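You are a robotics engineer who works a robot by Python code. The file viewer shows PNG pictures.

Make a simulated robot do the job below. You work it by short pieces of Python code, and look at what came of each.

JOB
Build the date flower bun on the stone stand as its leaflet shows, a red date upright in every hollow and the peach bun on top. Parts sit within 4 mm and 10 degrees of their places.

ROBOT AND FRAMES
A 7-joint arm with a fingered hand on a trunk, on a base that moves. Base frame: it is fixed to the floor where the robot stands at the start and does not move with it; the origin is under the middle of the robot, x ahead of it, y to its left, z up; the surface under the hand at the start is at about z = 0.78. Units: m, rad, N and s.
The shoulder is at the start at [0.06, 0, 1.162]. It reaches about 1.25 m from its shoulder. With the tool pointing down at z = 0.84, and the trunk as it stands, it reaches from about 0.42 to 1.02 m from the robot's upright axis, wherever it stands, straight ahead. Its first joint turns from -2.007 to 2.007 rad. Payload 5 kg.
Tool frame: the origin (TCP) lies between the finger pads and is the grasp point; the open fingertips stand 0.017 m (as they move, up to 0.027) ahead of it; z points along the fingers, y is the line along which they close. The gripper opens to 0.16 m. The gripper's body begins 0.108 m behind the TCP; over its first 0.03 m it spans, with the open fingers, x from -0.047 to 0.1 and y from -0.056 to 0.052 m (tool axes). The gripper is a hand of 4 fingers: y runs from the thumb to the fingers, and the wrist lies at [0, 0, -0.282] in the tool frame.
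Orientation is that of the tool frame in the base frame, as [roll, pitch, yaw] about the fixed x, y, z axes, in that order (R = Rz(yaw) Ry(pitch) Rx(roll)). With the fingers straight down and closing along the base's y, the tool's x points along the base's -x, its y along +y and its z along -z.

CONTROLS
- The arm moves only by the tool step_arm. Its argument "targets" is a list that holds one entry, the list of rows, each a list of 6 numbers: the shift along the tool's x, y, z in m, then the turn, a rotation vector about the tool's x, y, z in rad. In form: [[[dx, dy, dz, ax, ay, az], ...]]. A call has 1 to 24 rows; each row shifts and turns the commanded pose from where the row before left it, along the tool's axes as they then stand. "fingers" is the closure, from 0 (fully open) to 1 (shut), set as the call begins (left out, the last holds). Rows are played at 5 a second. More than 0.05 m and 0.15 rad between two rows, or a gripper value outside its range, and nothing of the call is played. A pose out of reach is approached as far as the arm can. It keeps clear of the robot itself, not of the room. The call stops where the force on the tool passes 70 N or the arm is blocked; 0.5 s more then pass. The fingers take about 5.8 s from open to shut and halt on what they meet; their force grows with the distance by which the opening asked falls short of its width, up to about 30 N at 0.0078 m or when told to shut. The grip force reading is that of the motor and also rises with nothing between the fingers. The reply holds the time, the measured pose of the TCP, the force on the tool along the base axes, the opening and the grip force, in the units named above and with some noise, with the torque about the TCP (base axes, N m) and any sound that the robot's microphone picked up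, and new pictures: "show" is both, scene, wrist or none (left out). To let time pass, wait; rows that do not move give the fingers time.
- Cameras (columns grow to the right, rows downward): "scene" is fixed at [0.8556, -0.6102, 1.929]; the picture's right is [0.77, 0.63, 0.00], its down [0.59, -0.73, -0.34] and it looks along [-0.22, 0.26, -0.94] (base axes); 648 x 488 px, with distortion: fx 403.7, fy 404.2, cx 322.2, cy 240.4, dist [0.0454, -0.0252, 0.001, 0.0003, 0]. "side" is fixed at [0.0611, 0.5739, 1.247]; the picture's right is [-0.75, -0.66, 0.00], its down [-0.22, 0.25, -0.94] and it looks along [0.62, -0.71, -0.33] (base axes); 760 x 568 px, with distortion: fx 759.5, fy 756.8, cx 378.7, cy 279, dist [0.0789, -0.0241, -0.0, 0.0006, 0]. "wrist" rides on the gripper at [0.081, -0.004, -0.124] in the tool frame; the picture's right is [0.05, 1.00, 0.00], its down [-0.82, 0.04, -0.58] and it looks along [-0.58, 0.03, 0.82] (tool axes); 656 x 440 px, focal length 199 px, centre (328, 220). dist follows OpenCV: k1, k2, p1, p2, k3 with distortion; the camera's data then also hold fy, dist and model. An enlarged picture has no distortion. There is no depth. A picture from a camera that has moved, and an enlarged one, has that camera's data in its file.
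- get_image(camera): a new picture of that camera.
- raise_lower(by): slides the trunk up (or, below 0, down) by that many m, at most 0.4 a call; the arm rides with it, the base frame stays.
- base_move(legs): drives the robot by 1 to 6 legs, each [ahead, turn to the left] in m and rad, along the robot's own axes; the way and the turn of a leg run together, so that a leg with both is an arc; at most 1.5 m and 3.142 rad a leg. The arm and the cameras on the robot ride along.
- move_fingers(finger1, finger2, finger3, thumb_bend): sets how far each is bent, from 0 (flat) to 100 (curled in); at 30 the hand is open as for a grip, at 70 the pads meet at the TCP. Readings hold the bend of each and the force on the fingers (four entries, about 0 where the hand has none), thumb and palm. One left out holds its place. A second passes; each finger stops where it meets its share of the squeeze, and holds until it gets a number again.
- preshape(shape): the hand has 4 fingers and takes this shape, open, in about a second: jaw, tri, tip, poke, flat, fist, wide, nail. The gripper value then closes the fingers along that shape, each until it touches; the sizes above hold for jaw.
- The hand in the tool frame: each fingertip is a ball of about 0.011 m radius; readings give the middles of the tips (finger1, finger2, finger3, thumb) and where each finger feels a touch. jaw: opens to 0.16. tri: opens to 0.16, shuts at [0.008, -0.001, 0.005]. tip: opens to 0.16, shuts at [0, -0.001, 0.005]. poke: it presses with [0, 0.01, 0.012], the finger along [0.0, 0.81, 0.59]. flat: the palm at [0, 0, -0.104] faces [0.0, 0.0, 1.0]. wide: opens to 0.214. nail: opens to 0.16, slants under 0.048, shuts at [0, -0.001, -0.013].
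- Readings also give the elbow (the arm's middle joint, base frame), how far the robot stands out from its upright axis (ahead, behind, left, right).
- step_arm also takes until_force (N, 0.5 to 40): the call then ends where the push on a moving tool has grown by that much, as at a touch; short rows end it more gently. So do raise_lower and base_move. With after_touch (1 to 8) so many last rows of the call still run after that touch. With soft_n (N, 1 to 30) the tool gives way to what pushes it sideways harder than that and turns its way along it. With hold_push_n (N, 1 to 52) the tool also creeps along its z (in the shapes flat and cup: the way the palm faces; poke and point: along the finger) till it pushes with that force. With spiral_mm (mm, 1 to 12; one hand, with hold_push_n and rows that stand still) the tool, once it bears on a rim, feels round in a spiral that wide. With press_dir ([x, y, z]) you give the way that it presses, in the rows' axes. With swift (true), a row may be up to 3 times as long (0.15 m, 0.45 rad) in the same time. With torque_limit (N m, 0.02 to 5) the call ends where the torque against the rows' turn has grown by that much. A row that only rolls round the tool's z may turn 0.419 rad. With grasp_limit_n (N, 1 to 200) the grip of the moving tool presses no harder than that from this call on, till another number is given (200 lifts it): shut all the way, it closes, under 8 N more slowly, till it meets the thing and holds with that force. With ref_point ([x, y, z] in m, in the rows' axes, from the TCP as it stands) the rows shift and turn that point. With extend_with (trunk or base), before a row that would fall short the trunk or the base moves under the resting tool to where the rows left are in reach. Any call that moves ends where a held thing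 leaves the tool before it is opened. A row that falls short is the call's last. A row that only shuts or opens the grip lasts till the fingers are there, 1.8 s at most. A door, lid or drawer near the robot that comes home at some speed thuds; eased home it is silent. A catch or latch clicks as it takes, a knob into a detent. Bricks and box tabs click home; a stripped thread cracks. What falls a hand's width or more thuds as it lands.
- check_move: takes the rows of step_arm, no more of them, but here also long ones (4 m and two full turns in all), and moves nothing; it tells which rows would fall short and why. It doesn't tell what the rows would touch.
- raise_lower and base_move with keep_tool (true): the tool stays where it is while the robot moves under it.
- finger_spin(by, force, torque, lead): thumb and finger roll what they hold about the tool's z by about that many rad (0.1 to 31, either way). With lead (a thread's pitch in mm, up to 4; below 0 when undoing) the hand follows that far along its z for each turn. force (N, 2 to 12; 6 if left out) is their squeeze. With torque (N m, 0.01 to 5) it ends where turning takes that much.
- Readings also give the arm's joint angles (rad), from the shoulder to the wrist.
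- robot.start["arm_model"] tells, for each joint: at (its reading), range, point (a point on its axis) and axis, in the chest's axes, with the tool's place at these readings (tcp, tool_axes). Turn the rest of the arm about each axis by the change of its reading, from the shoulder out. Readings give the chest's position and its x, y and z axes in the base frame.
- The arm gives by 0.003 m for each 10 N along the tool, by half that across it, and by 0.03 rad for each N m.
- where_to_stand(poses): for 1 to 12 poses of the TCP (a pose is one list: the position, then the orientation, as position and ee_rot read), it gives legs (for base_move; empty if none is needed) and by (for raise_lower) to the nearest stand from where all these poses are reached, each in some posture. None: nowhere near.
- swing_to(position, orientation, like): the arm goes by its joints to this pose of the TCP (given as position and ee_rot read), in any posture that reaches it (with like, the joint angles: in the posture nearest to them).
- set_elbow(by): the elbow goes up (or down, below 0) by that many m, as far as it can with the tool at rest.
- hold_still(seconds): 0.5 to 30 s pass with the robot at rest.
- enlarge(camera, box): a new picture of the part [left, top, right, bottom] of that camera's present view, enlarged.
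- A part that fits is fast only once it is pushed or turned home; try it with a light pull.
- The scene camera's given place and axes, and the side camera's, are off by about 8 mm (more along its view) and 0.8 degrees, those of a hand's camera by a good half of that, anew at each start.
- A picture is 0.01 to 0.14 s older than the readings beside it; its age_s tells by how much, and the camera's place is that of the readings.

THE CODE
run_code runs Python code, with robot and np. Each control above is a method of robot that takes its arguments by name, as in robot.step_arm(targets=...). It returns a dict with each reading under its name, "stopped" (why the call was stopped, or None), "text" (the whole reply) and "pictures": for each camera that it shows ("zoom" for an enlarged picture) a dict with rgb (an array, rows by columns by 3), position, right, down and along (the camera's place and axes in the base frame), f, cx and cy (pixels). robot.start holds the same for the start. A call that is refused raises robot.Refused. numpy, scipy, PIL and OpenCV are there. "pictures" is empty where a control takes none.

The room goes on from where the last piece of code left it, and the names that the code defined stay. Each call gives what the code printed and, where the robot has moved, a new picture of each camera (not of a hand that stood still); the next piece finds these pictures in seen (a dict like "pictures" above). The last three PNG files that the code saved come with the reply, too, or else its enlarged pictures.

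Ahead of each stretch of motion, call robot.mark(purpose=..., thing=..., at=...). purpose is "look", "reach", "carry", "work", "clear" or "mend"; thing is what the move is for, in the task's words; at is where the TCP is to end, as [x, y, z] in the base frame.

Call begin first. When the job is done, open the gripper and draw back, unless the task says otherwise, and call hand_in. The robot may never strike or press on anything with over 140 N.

Request:
begin()

```text
The code runs in /workdir/runs/start0.
time_s: 0.0
position: [0.5637, -0.2666, 1.1141]
ee_rot: [-3.141, 0.0, -3.141]
wrist_force: [-0.2, -0.5, 0.9]
wrist_torque: [0.0, 0.02, -0.01]
finger_gap: 0.16
grip_force: 0.0
shape: jaw
bend: [30.0, 30.0, 30.0, 30.0]
finger forces: [0.1, 0.0, 0.0, 0.0, 0.0, 0.1]
fingertips: [[0.03, 0.0893, 0.0066], [0.0005, 0.0905, 0.0069], [-0.0297, 0.0896, 0.0072], [-0.0002, -0.0919, 0.0042]]
joint angles: [0.784, 0.281, 0.347, 1.936, -0.117, 0.944, -1.951]
elbow: [0.1955, -0.1142, 1.6335]
trunk travel left (down, up): [-0.517, 0.473]
robot x, y, heading: [-0.001, -0.002, 0.002]
stands out: [0.629, 0.31, 0.35, 0.376]
chest position: [0.0002, -0.0002, 1.1612]
chest axes: [[1.0, 0.0, -0.0001], [0.0, 1.0, 0.0], [0.0001, 0.0, 1.0]]
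at 0 s; pictures: scene, wrist, side
```

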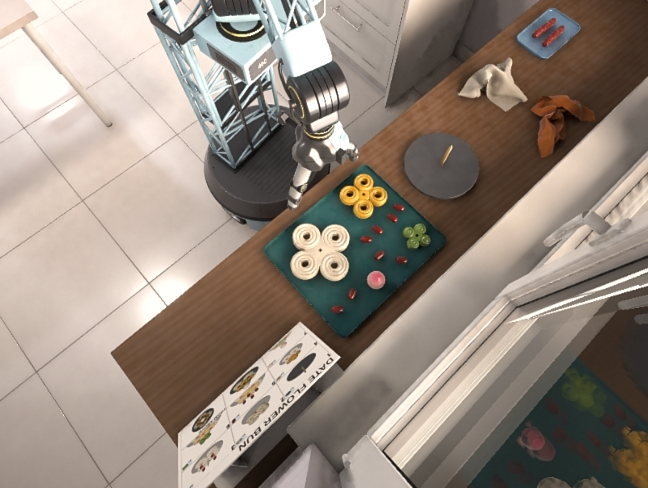

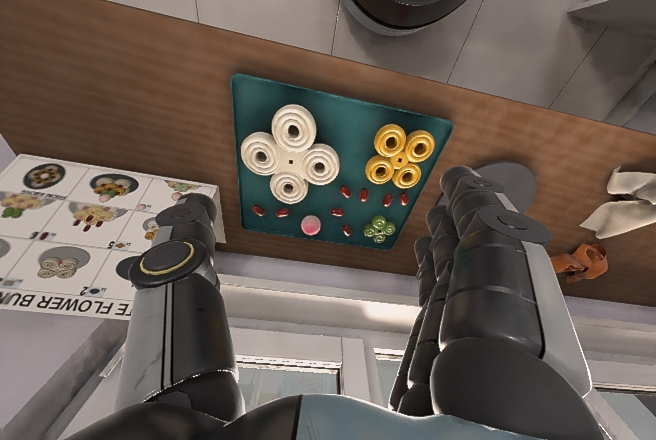

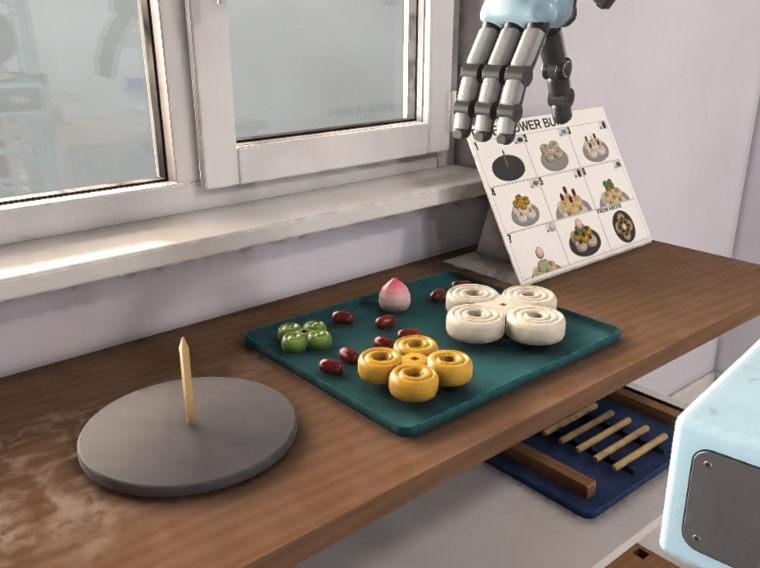

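```python
from PIL import Image
import numpy as np
def save(p,name):
    Image.fromarray(p['rgb']).save(name)
r=robot.enlarge(camera='side',box=[460,100,660,290]); save(r['pictures']['zoom'],'a.png'); print(r['text'])
print({k:(v if k!='rgb' else v.shape) for k,v in r['pictures']['zoom'].items()})
r=robot.enlarge(camera='scene',box=[170,315,350,488]); save(r['pictures']['zoom'],'b.png')
r=robot.enlarge(camera='wrist',box=[0,140,230,330]); save(r['pictures']['zoom'],'c.png')
print(robot.start.keys())
print(robot.start['arm_model'])
```

```text
3.00 times; it has an f, cx and cy of its own
{'position': array([0.0611, 0.5739, 1.247 ]), 'right': array([-0.7524, -0.6588,  0.    ]), 'down': array([-0.216 ,  0.2467, -0.9447]), 'along': array([ 0.6223, -0.7108, -0.3279]), 'f': 2274.8, 'cx': -157.9, 'cy': 535.2, 'age_s': 0.036, 'rgb': (568, 760, 3)}
dict_keys(['stopped', 'text', 'time_s', 'position', 'ee_rot', 'wrist_force', 'wrist_torque', 'finger_gap', 'grip_force', 'shape', 'bend', 'finger forces', 'fingertips', 'joint angles', 'elbow', 'trunk travel left (down, up)', 'robot x, y, heading', 'stands out', 'chest position', 'chest axes', 'pictures', 'arm_model'])
{'at': [0.78295, 0.28065, 0.34662, 1.93522, -0.11694, 0.94475, -1.9511], 'range': [[-1.95477, 1.95477], [-0.31416, 2.70526], [-2.56563, 2.56563], [0.03491, 2.56563], [-2.86234, 2.86234], [-2.00713, 2.00713], [-3.00197, 3.00197]], 'point': [[0.0599, 0.0, -0.0999], [0.0599, 0.0, 0.0001], [0.0893, -0.0292, 0.144], [0.196, -0.1146, 0.4685], [0.3284, -0.173, 0.4169], [0.5642, -0.2673, 0.2333], [0.5642, -0.2674, 0.1633]], 'axis': [[0.0001, 0.0, -1.0], [0.7054, 0.7088, 0.0], [0.1963, -0.1954, 0.9609], [0.4321, 0.8969, 0.0941], [0.7525, -0.301, -0.5858], [0.3712, 0.9286, -0.0004], [-0.0001, -0.0004, -1.0]], 'slides': [False, False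, False, False, False, False, False], 'tcp': [0.5642, -0.2674, -0.0484], 'tool_axes': [[-1.0, -0.0001, 0.0001], [-0.0001, 1.0, -0.0004], [-0.0001, -0.0004, -1.0]]}
at 0 s; pictures: a.png, b.png, c.png
```

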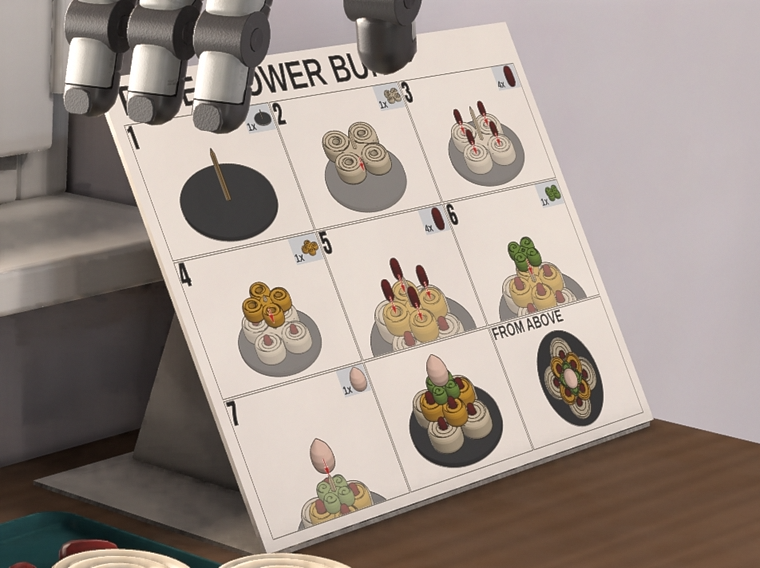

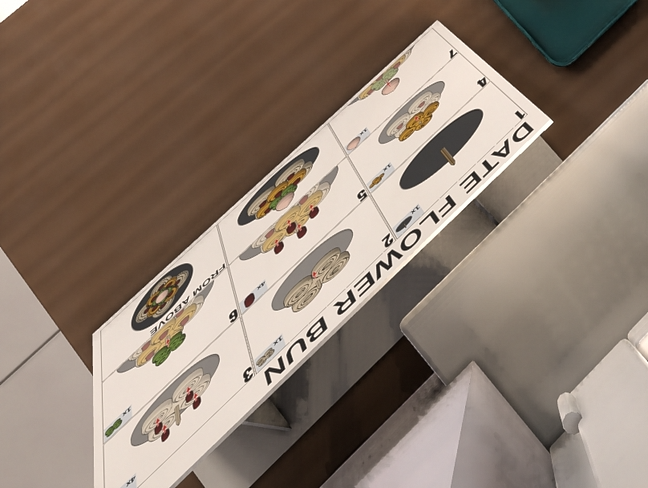

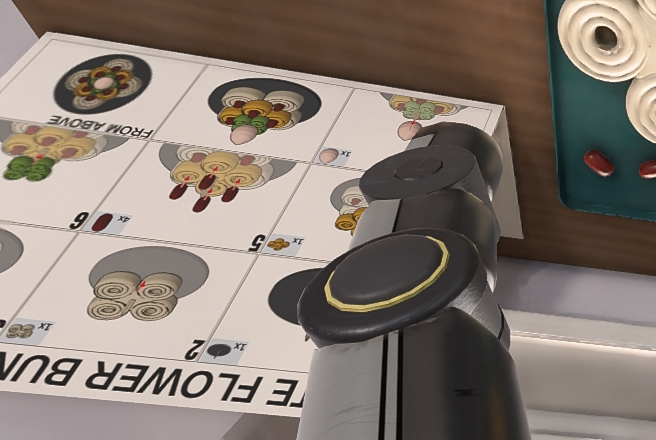

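```python
def zoom(cam,box,name=None):
    r=robot.enlarge(camera=cam,box=box); p=r['pictures']['zoom']
    if name: save(p,name)
    return p
p=zoom('side',[560,190,660,265],'a.png')
p=zoom('side',[540,115,640,225],'b.png')
p=zoom('side',[490,175,590,280],'c.png')
```

```text
at 0 s; pictures: a.png, b.png, c.png
```

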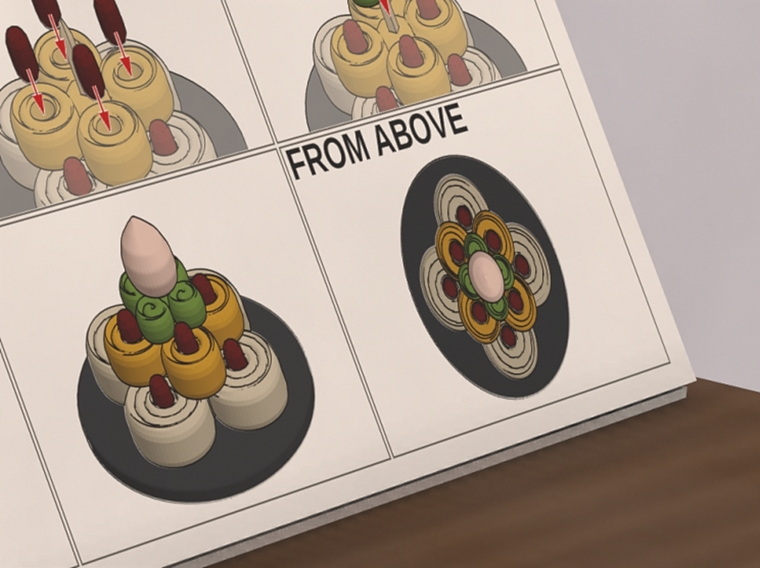

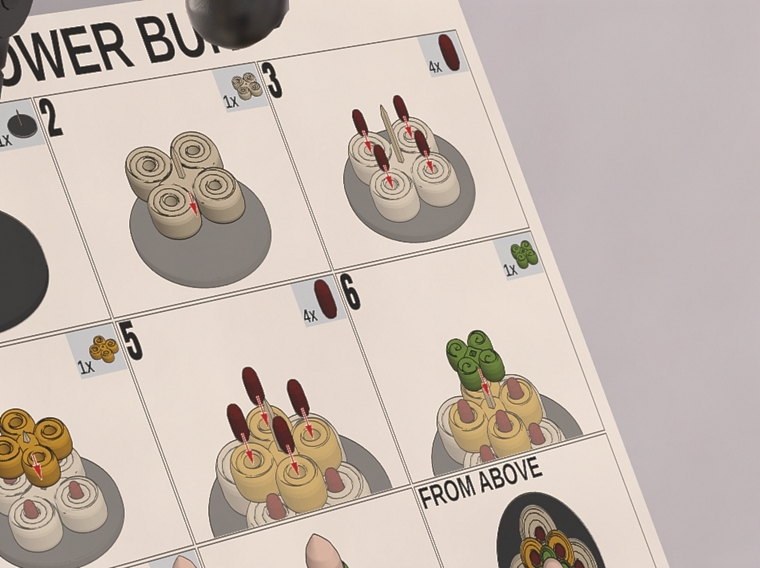

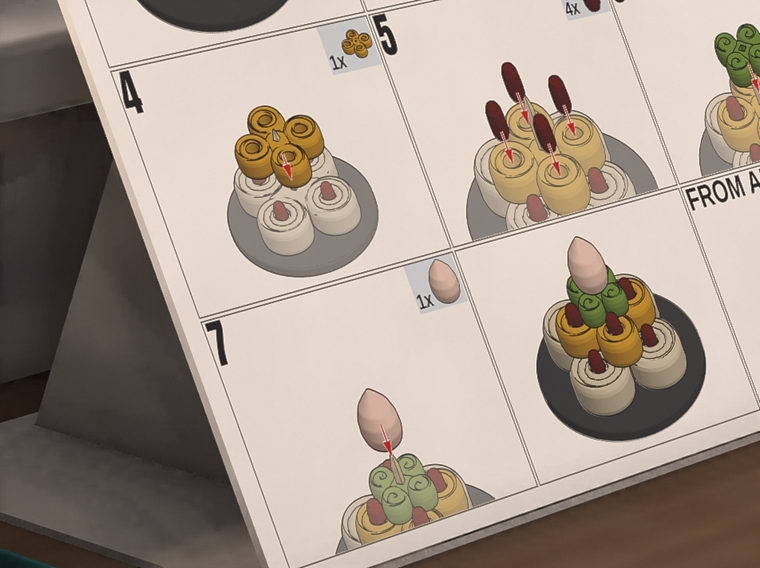

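```python
Z={}
Z['sc_tray']=zoom('scene',[255,155,455,345],'a.png')
Z['si_tray']=zoom('side',[250,250,590,440],'b.png')
Z['wr_tray']=zoom('wrist',[225,70,460,255],'c.png')
```

```text
at 0 s; pictures: a.png, b.png, c.png
```

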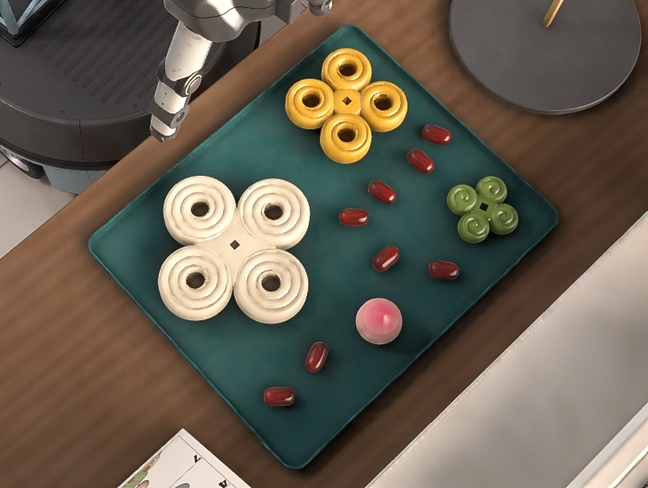

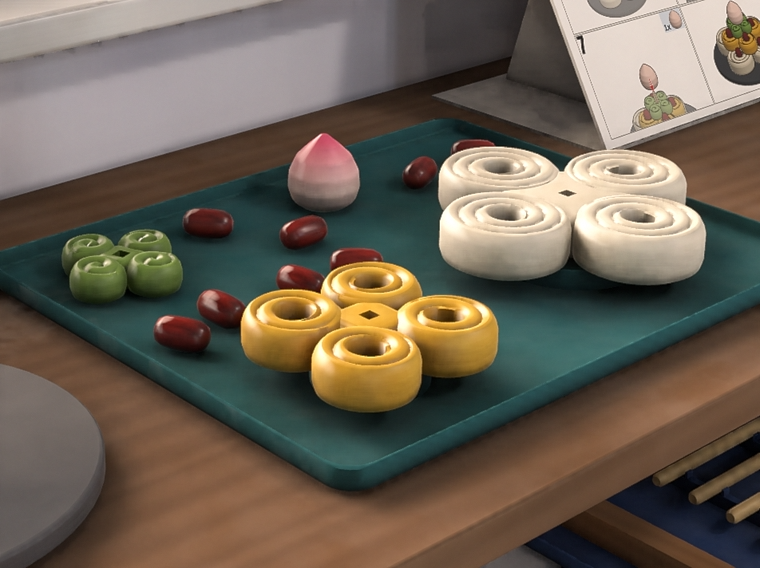

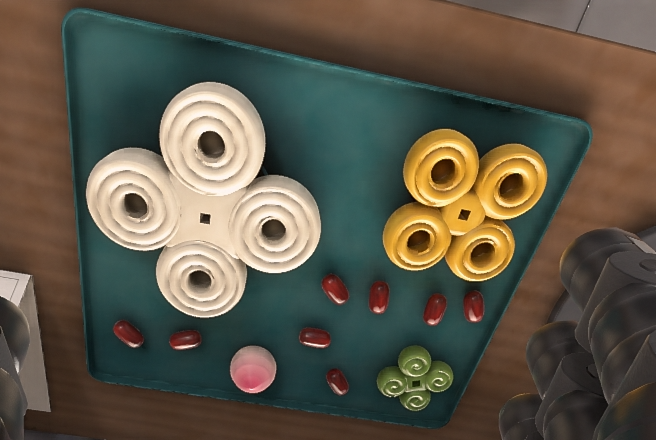

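```python
Z['sc_stand']=zoom('scene',[395,125,490,205],'a.png')
Z['si_stand']=zoom('side',[65,325,310,505],'b.png')
Z['si_sk']=zoom('side',[130,330,250,430],'c.png')
```

```text
at 0 s; pictures: a.png, b.png, c.png
```

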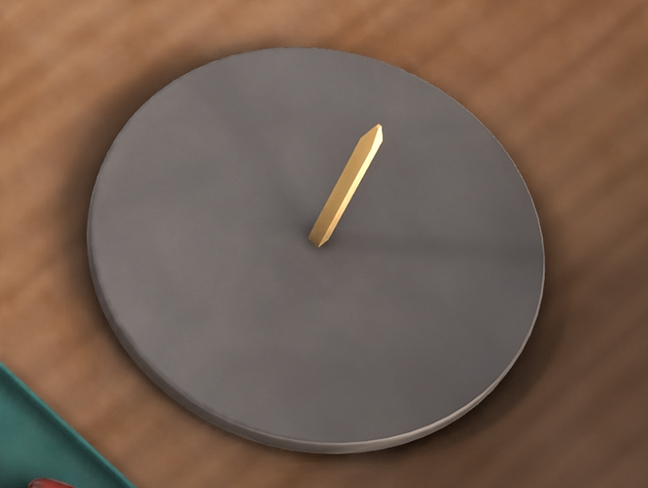

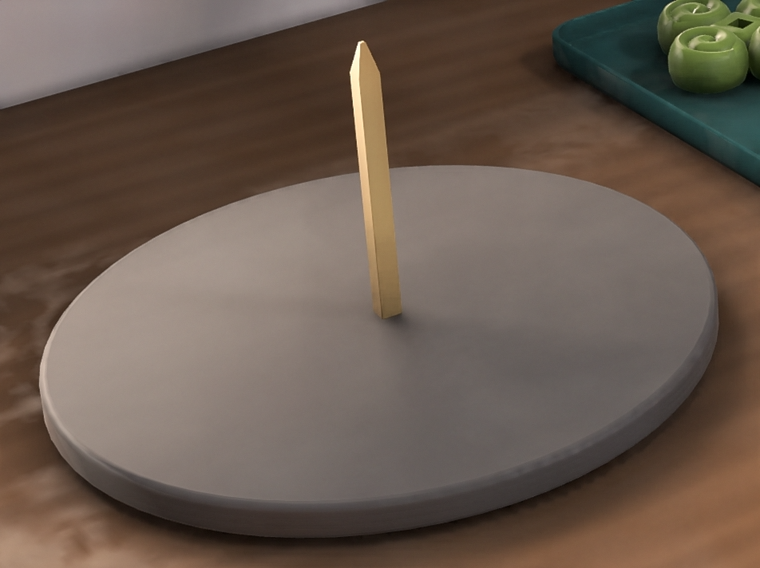

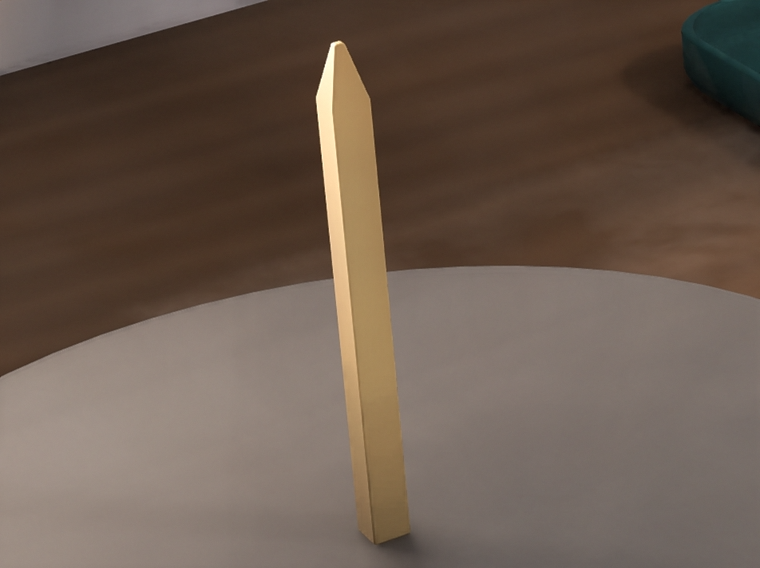

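```python
Z['sc_w']=zoom('scene',[270,212,372,290],'a.png')
Z['si_w']=zoom('side',[440,268,570,362],'b.png')
Z['wr_w']=zoom('wrist',[235,98,345,208],'c.png')
for k in ['sc_w','si_w','wr_w']:
    print({a:b for a,b in Z[k].items() if a!='rgb'})
print({a:b for a,b in robot.start['pictures']['scene'].items() if a!='rgb'})
print({a:b for a,b in robot.start['pictures']['wrist'].items() if a!='rgb'})
```

```text
{'position': array([ 0.8556, -0.6102,  1.929 ]), 'right': array([0.7745, 0.6325, 0.    ]), 'down': array([ 0.5944, -0.7278, -0.342 ]), 'along': array([-0.2163,  0.2649, -0.9397]), 'f': 2529.0, 'cx': 331.4, 'cy': 177.5, 'age_s': 0.021}
{'position': array([0.0611, 0.5739, 1.247 ]), 'right': array([-0.7524, -0.6588,  0.    ]), 'down': array([-0.216 ,  0.2467, -0.9447]), 'along': array([ 0.6223, -0.7108, -0.3279]), 'f': 4472.9, 'cx': -360.6, 'cy': 71.7, 'age_s': 0.036}
{'position': array([ 0.4826, -0.2718,  1.2379]), 'right': array([-5.230e-02,  9.987e-01, -1.000e-04]), 'down': array([0.8155, 0.0428, 0.5772]), 'along': array([ 0.5765,  0.0302, -0.8166]), 'f': 795.3, 'cx': 480.0, 'cy': 488.0, 'age_s': 0.026}
{'position': array([ 0.8556, -0.6102,  1.929 ]), 'right': array([0.7745, 0.6325, 0.    ]), 'down': array([ 0.5944, -0.7278, -0.342 ]), 'along': array([-0.2163,  0.2649, -0.9397]), 'f': 403.7, 'cx': 322.2, 'cy': 240.4, 'fy': 404.2, 'dist': array([ 0.0454, -0.0252,  0.001 ,  0.0003,  0.    ]), 'model': 'radial', 'age_s': 0.021}
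{'position': array([ 0.4826, -0.2718,  1.2379]), 'right': array([-5.230e-02,  9.987e-01, -1.000e-04]), 'down': array([0.8155, 0.0428, 0.5772]), 'along': array([ 0.5765,  0.0302, -0.8166]), 'f': 198.8, 'cx': 328.0, 'cy': 220.0, 'age_s': 0.026}
at 0 s; pictures: a.png, b.png, c.png
```

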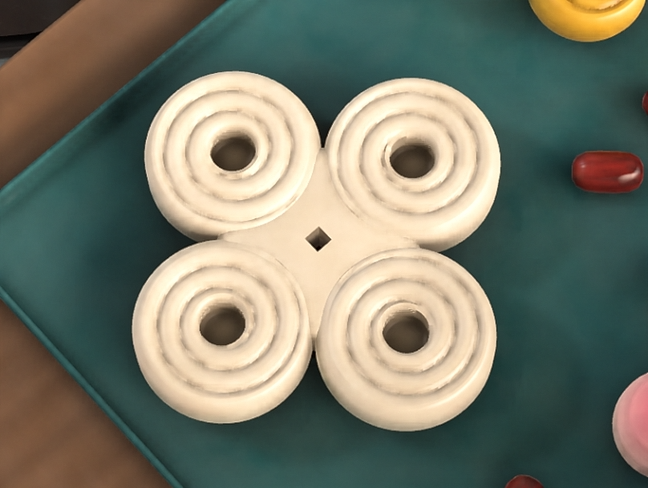

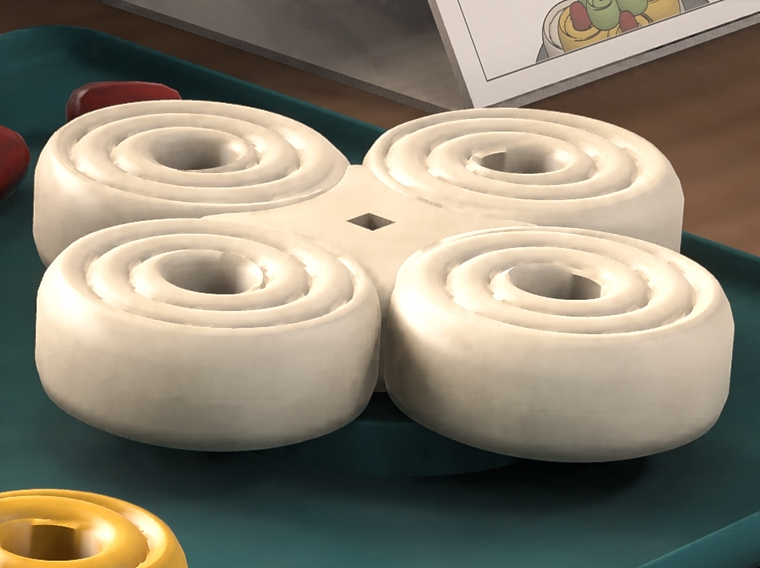

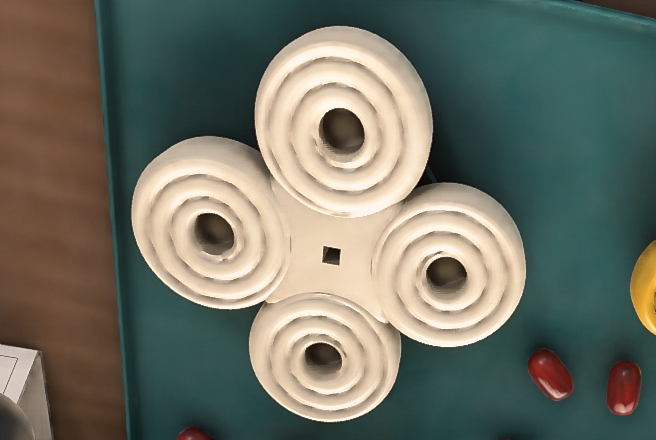

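```python
Z['sc_y']=zoom('scene',[325,165,405,225],'a.png')
Z['si_y']=zoom('side',[350,322,477,417],'b.png')
Z['wr_y']=zoom('wrist',[355,118,445,192],'c.png')
```

```text
at 0 s; pictures: a.png, b.png, c.png
```

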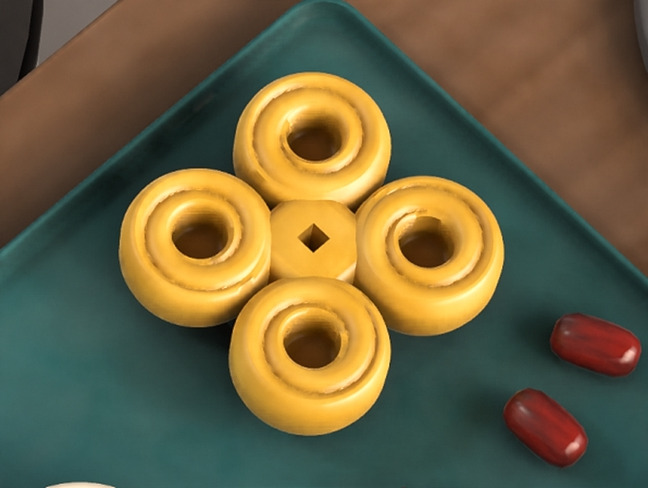

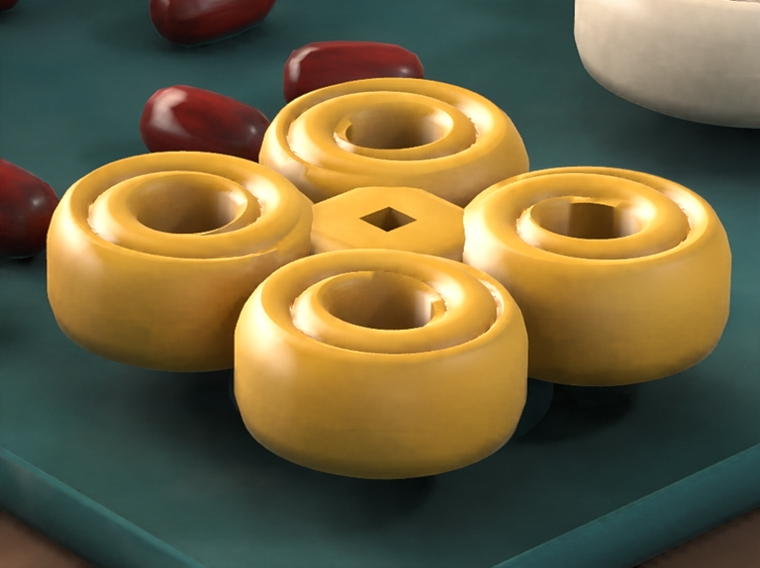

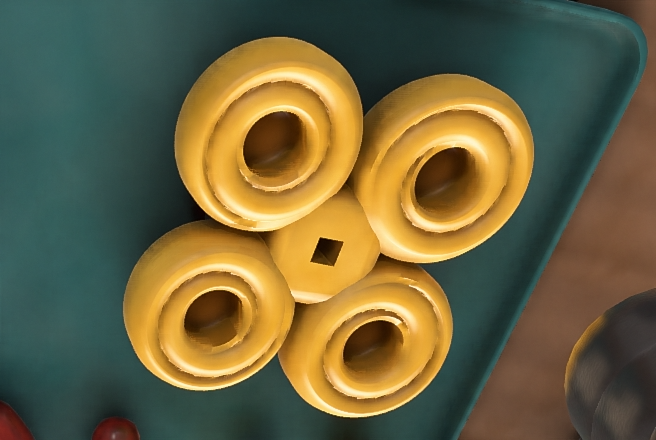

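```python
Z['sc_g']=zoom('scene',[385,212,449,260],'a.png')
Z['si_g']=zoom('side',[262,303,352,370],'b.png')
Z['wr_g']=zoom('wrist',[350,208,410,250],'c.png')
```

```text
at 0 s; pictures: a.png, b.png, c.png
```

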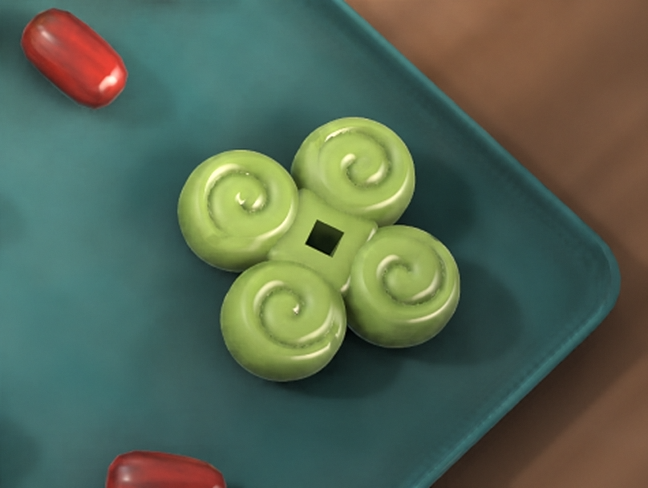

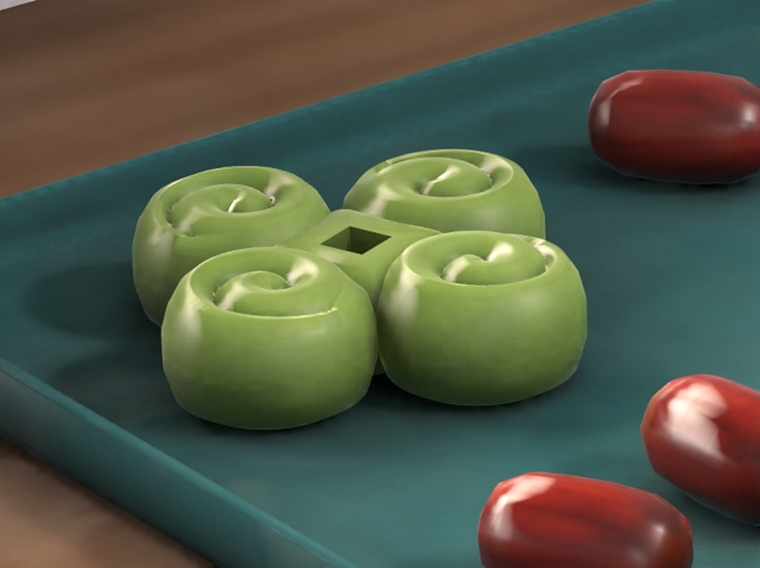

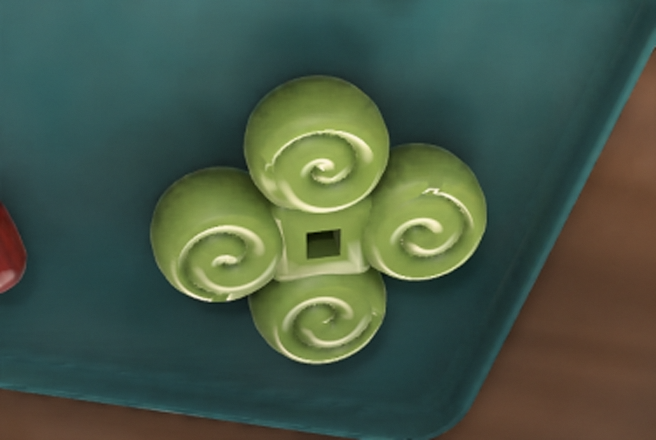

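```python
from scipy.spatial.transform import Rotation as Rot
import cv2
def camR(p): return np.array([p['right'],p['down'],p['along']],float)
def proj(p,X):
    X=np.atleast_2d(X); c=(X-p['position'])@camR(p).T
    return np.c_[p['f']*c[:,0]/c[:,2]+p['cx'],p['f']*c[:,1]/c[:,2]+p['cy']]
def ray(p,uv):
    d=np.array([(uv[0]-p['cx'])/p['f'],(uv[1]-p['cy'])/p['f'],1.])@camR(p)
    return np.array(p['position'],float),d/np.linalg.norm(d)
def tri(obs):
    A=np.zeros((3,3));b=np.zeros(3);rs=[]
    for p,uv in obs:
        o,d=ray(p,uv);M=np.eye(3)-np.outer(d,d);A+=M;b+=M@o;rs.append((o,M))
    X=np.linalg.solve(A,b)
    return X,[round(1000*np.linalg.norm(M@(X-o)),2) for o,M in rs]
def onz(p,uv,z):
    o,d=ray(p,uv);return o+d*(z-o[2])/d[2]
def pose(r): return np.array(r['position'],float),Rot.from_euler('xyz',r['ee_rot']).as_matrix()
np.set_printoptions(precision=4,suppress=True,linewidth=150)
P0,R0=pose(robot.start)
tips0=P0+np.array(robot.start['fingertips'])@R0.T
Z['sc_h0']=zoom('scene',[275,130,375,215])
Z['si_h0']=zoom('side',[445,55,585,155])
Z['wr_h0']=zoom('wrist',[110,130,560,400])
def draw(p,pts,name,rad=None,col=(0,255,0)):
    im=p['rgb'].copy()
    for X in np.atleast_2d(pts):
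        u=proj(p,X)[0]; d=(X-p['position'])@np.array(p['along'])
        c=(int(round(u[0]*16)),int(round(u[1]*16)))
        cv2.circle(im,c,24,col,-1,cv2.LINE_AA,4)
        if rad: cv2.circle(im,c,int(16*p['f']*rad/d),col,1,cv2.LINE_AA,4)
    Image.fromarray(im).save(name)
draw(Z['sc_h0'],tips0,'a.png',0.011);draw(Z['si_h0'],tips0,'b.png',0.011);draw(Z['wr_h0'],tips0,'c.png',0.011)
print(tri([(Z['sc_w'],(318,239)),(Z['si_w'],(370,221)),(Z['wr_w'],(331.5,255.5))]))
print(tri([(Z['sc_y'],(313.5,237)),(Z['si_y'],(388,218.5)),(Z['wr_y'],(326.5,251.5))]))
print(tri([(Z['sc_g'],(324,238)),(Z['si_g'],(355.5,240)),(Z['wr_g'],(323,244))]))
print(tri([(Z['sc_stand'],(379,125.5)),(Z['si_sk'],(337,42))]))
print(tri([(Z['sc_stand'],(319,238)),(Z['si_sk'],(384,532))]))
```

```text
(array([ 0.6186, -0.3359,  0.8448]), [np.float64(4.77), np.float64(4.66), np.float64(3.98)])
(array([ 0.6073, -0.1151,  0.837 ]), [np.float64(5.23), np.float64(3.32), np.float64(4.14)])
(array([ 0.8062, -0.1133,  0.8192]), [np.float64(3.39), np.float64(1.91), np.float64(3.4)])
(array([0.7268, 0.1395, 0.9143]), [np.float64(1.14), np.float64(1.14)])
(array([0.7259, 0.1405, 0.8082]), [np.float64(1.97), np.float64(1.97)])
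at 0 s; pictures: a.png, b.png, c.png
```

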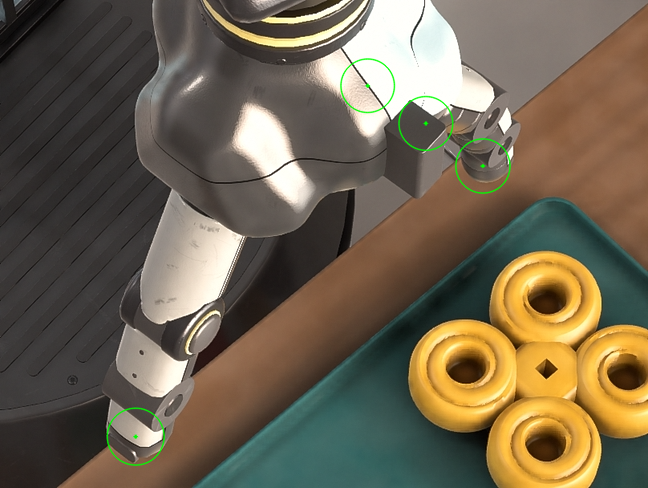

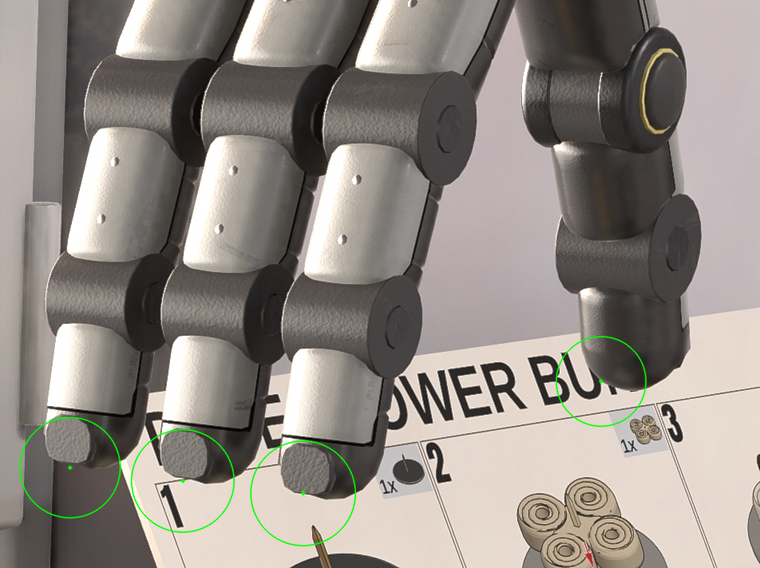

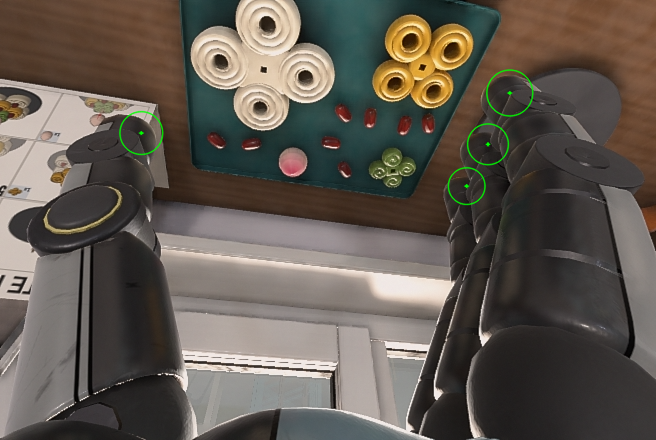

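```python
Z['sc_d1']=zoom('scene',[345,198,435,268],'a.png')
Z['si_d1']=zoom('side',[305,272,445,382],'b.png')
Z['wr_d1']=zoom('wrist',[298,172,418,246],'c.png')
```

```text
at 0 s; pictures: a.png, b.png, c.png
```

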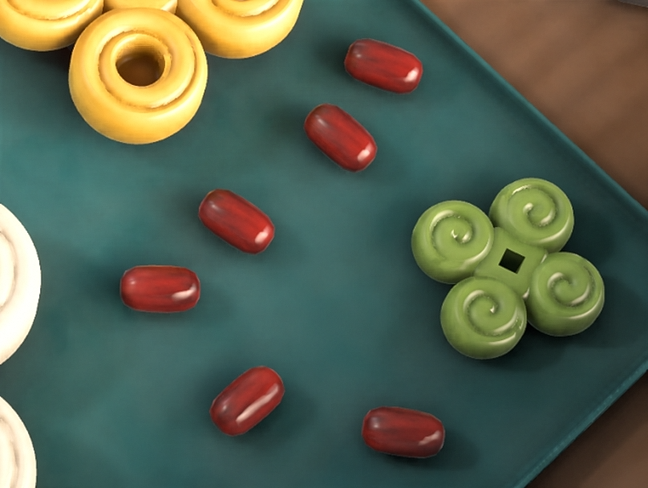

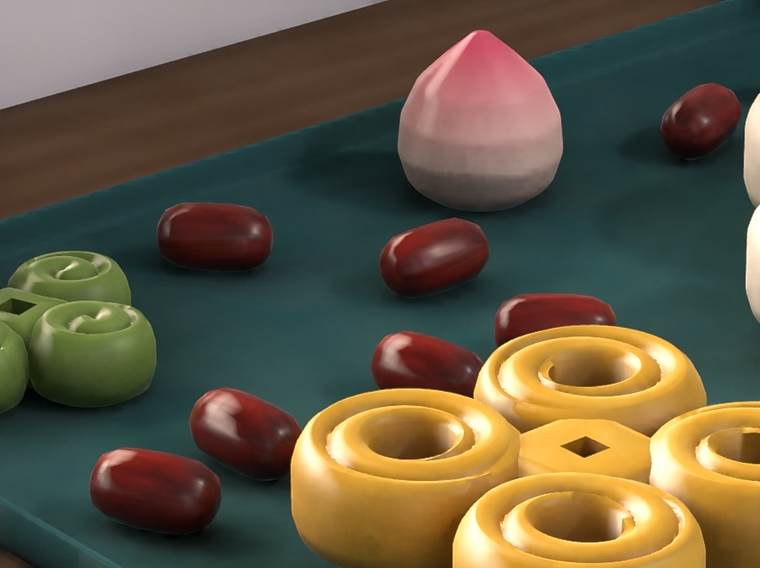

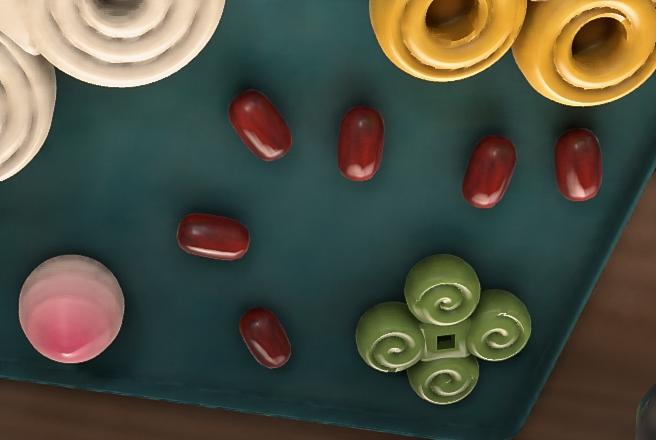

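```python
Z['sc_d2']=zoom('scene',[318,260,398,320],'a.png')
Z['si_d2']=zoom('side',[372,255,482,335],'b.png')
Z['wr_d2']=zoom('wrist',[240,185,330,245],'c.png')
```

```text
at 0 s; pictures: a.png, b.png, c.png
```

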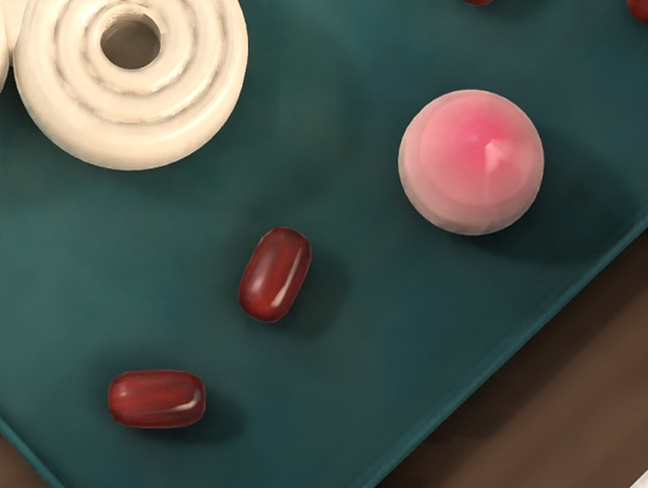

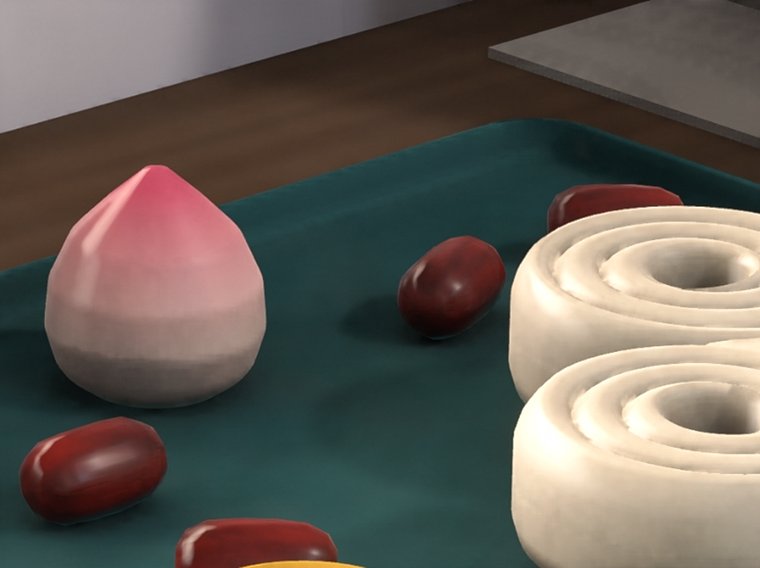

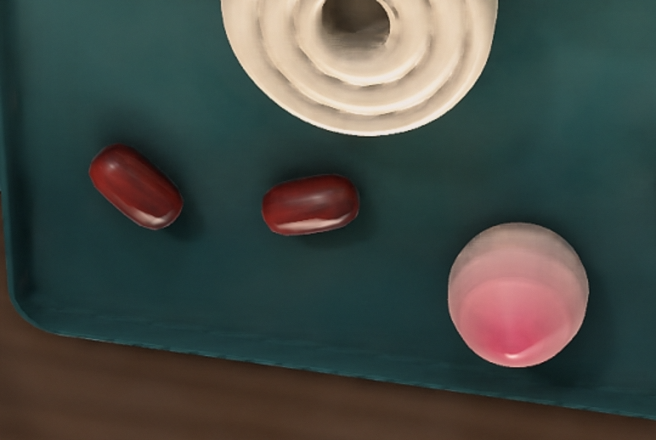

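```python
from scipy.optimize import least_squares
from scipy import ndimage as ndi
def date_blob(p,uv,dbg=None):
    im=p['rgb'].astype(float); r,g,b=im[...,0],im[...,1],im[...,2]
    m=(r>g*1.05)&(r>b*1.0)&~((g>b*1.35)&(g>50))
    m=ndi.binary_opening(ndi.binary_fill_holes(m),iterations=2)
    lab,n=ndi.label(m); l=lab[int(uv[1]),int(uv[0])]; mm=(lab==l)
    ys,xs=np.nonzero(mm); return np.c_[xs,ys].astype(float)
dates_px={ # scene, side, wrist
'd1':[('sc_d1',(383,66)),('si_d1',(155,491)),('wr_d1',(578,164))],
'd2':[('sc_d1',(340,137)),('wr_d1',(489,171))],
'd3':[('sc_d1',(236,221)),('wr_d1',(361,144))],
'd4':[('sc_d1',(160,289)),('wr_d1',(260,125))],
'd5':[('sc_d1',(247,400)),('si_d1',(434,257)),('wr_d1',(213,236))],
'd6':[('sc_d1',(403,432)),('si_d1',(215,236)),('wr_d1',(265,338))],
'd7':[('sc_d2',(275,274)),('si_d2',(451,287)),('wr_d2',(310,205))],
'd8':[('sc_d2',(157,399)),('wr_d2',(136,186))]}
OBS=[] # (name, zkey, uv, sigma)
BL={}
for d,l in dates_px.items():
    for k,uv in l:
        pts=date_blob(Z[k],uv); c=pts.mean(0); BL[d,k]=pts
        print(d,k,uv,c,len(pts)); OBS.append((d,k,tuple(c),1.0))
```

```text
d1 sc_d1 (383, 66) [383.0867  65.7745] 3206
d1 si_d1 (155, 491) [155.1164 489.3111] 8886
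d1 wr_d1 (578, 164) [577.8701 164.0323] 3065
d2 sc_d1 (340, 137) [340.1212 137.0601] 3260
d2 wr_d1 (489, 171) [488.8776 170.9997] 3023
d3 sc_d1 (236, 221) [236.1349 220.9387] 3314
d3 wr_d1 (361, 144) [360.318  142.8601] 3066
d4 sc_d1 (160, 289) [159.8389 288.4574] 3402
d4 wr_d1 (260, 125) [259.6828 124.9326] 3115
d5 sc_d1 (247, 400) [246.812  400.4152] 3468
d5 si_d1 (434, 257) [433.2996 256.1275] 6446
d5 wr_d1 (213, 236) [212.6891 236.3246] 2859
d6 sc_d1 (403, 432) [402.4688 431.772 ] 3526
d6 si_d1 (215, 236) [214.4225 235.5754] 6724
d6 wr_d1 (265, 338) [264.8782 337.1152] 2283
d7 sc_d2 (275, 274) [274.5183 274.1984] 5024
d7 si_d2 (451, 287) [450.7392 285.3343] 7840
d7 wr_d2 (310, 205) [310.184  204.6698] 4939
d8 sc_d2 (157, 399) [156.4868 398.6005] 5209
d8 wr_d2 (136, 186) [135.4172 186.4941] 5173
at 0 s; pictures: none, as the robot has not moved
```

```python
Z['sc_l']=zoom('scene',[170,315,350,450],'a.png')
Z['si_l']=zoom('side',[435,100,660,290],'b.png')
Z['wr_l']=zoom('wrist',[0,130,240,290],'c.png')
for i in range(4):
    r=robot.get_image(camera='wrist'); print(r.keys() if i==0 else '', r['pictures']['wrist']['position'], r['pictures']['wrist']['along'],r['pictures']['wrist']['right'])
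```

```text
dict_keys(['stopped', 'text', 'taken', 'pictures']) [ 0.4826 -0.2718  1.2379] [ 0.5765  0.0302 -0.8166] [-0.0523  0.9987 -0.0001]
 [ 0.4826 -0.2718  1.2379] [ 0.5765  0.0302 -0.8166] [-0.0523  0.9987 -0.0001]
 [ 0.4826 -0.2718  1.2379] [ 0.5765  0.0302 -0.8166] [-0.0523  0.9987 -0.0001]
 [ 0.4826 -0.2718  1.2379] [ 0.5765  0.0302 -0.8166] [-0.0523  0.9987 -0.0001]
at 0 s; pictures: a.png, b.png, c.png
```

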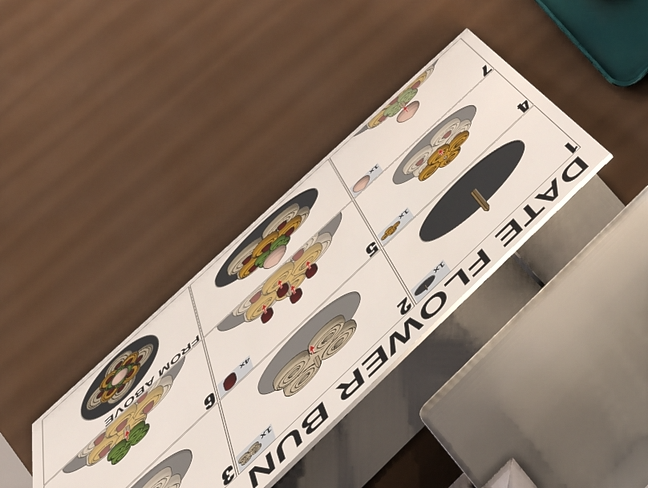

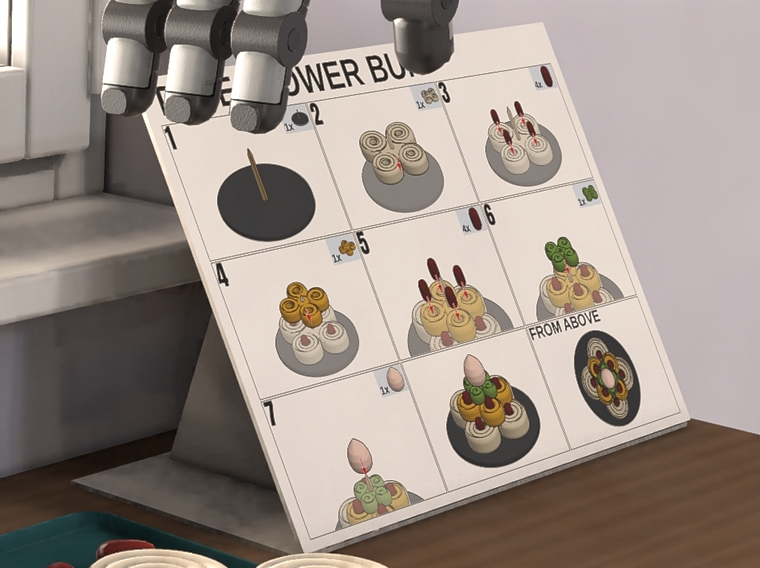

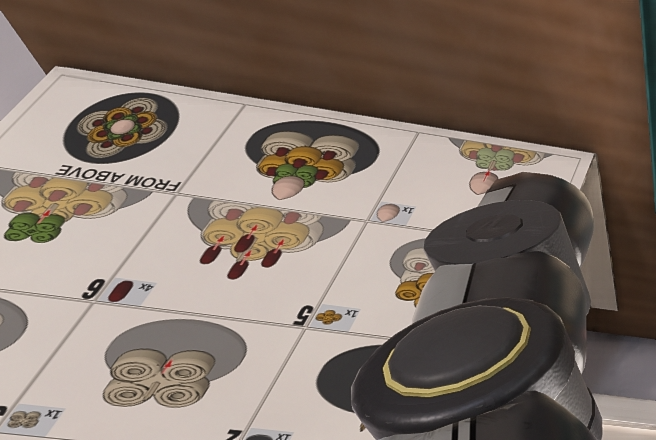

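```python
OBS=[o for o in OBS if not o[1].startswith('si')]
OBS+=[('d1','si_d1',(155.5,490.5),1.5),('d5','si_d1',(434,257),1.5),('d6','si_d1',(214.7,236),1.5),('d7','si_d2',(451,286.5),1.5)]
OBS+=[('wc','sc_w',(318,239),1),('wc','si_w',(370,221),1),('wc','wr_w',(331.5,255.5),1),
('yc','sc_y',(313.5,237),1),('yc','si_y',(388,218.5),1),('yc','wr_y',(326.5,251.5),1),
('gc','sc_g',(324,238),1),('gc','si_g',(355.5,240),1),('gc','wr_g',(323,244),1),
('tip','sc_stand',(379,125.5),1),('tip','si_sk',(337,42),1),('foot','sc_stand',(319,239),1.5),('foot','si_sk',(384,532),1.5),
('Lbl','sc_l',(466,29),1.5),('Lbl','si_l',(307,552),2),('Lbl','wr_l',(596,153),1.5),
('Lbr','sc_l',(33,423),1.5),('Lbr','si_l',(690,420),1.5),('Lbr','wr_l',(56,66.5),1.5),
('G1','sc_l',(189,287),2),('G1','si_l',(570,456),2),('G1','wr_l',(244,104),2),
('G2','sc_l',(218,415),2),('G2','si_l',(483,204),2),('G2','wr_l',(105,305),2),
('G3','sc_l',(381,254),2),('G3','si_l',(356,231),2),('G3','wr_l',(309,328),2),
('pt','sc_d2',(491,141),2.5),('pt','si_d2',(156,167),2),('pt','wr_d2',(513,354),3)]
for n,a,b,c in [('w1',(234,151),(553,279),(341,133)),('w2',(412,158),(209,269),(446,274)),('w3',(406,330),(199,151),(323,358)),('w4',(222,324),(519,157),(214,234))]:
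    OBS+=[(n,'sc_w',a,2.5),(n,'si_w',b,4),(n,'wr_w',c,2.5)]
# fix correspondences by nearest triangulation
for n in ['w1','w2','w3','w4']:
    print(n,[onz(Z[k],uv,0.845)[:2] for m,k,uv,s in OBS if m==n])
```

```text
w1 [array([ 0.5634, -0.3228]), array([ 0.5571, -0.328 ]), array([ 0.5637, -0.3316])]
w2 [array([ 0.6286, -0.274 ]), array([ 0.6234, -0.2787]), array([ 0.6278, -0.2815])]
w3 [array([ 0.6777, -0.3397]), array([ 0.6727, -0.3462]), array([ 0.6782, -0.3468])]
w4 [array([ 0.6123, -0.3895]), array([ 0.6076, -0.3972]), array([ 0.6135, -0.3964])]
at 0 s; pictures: none, as the robot has not moved
```

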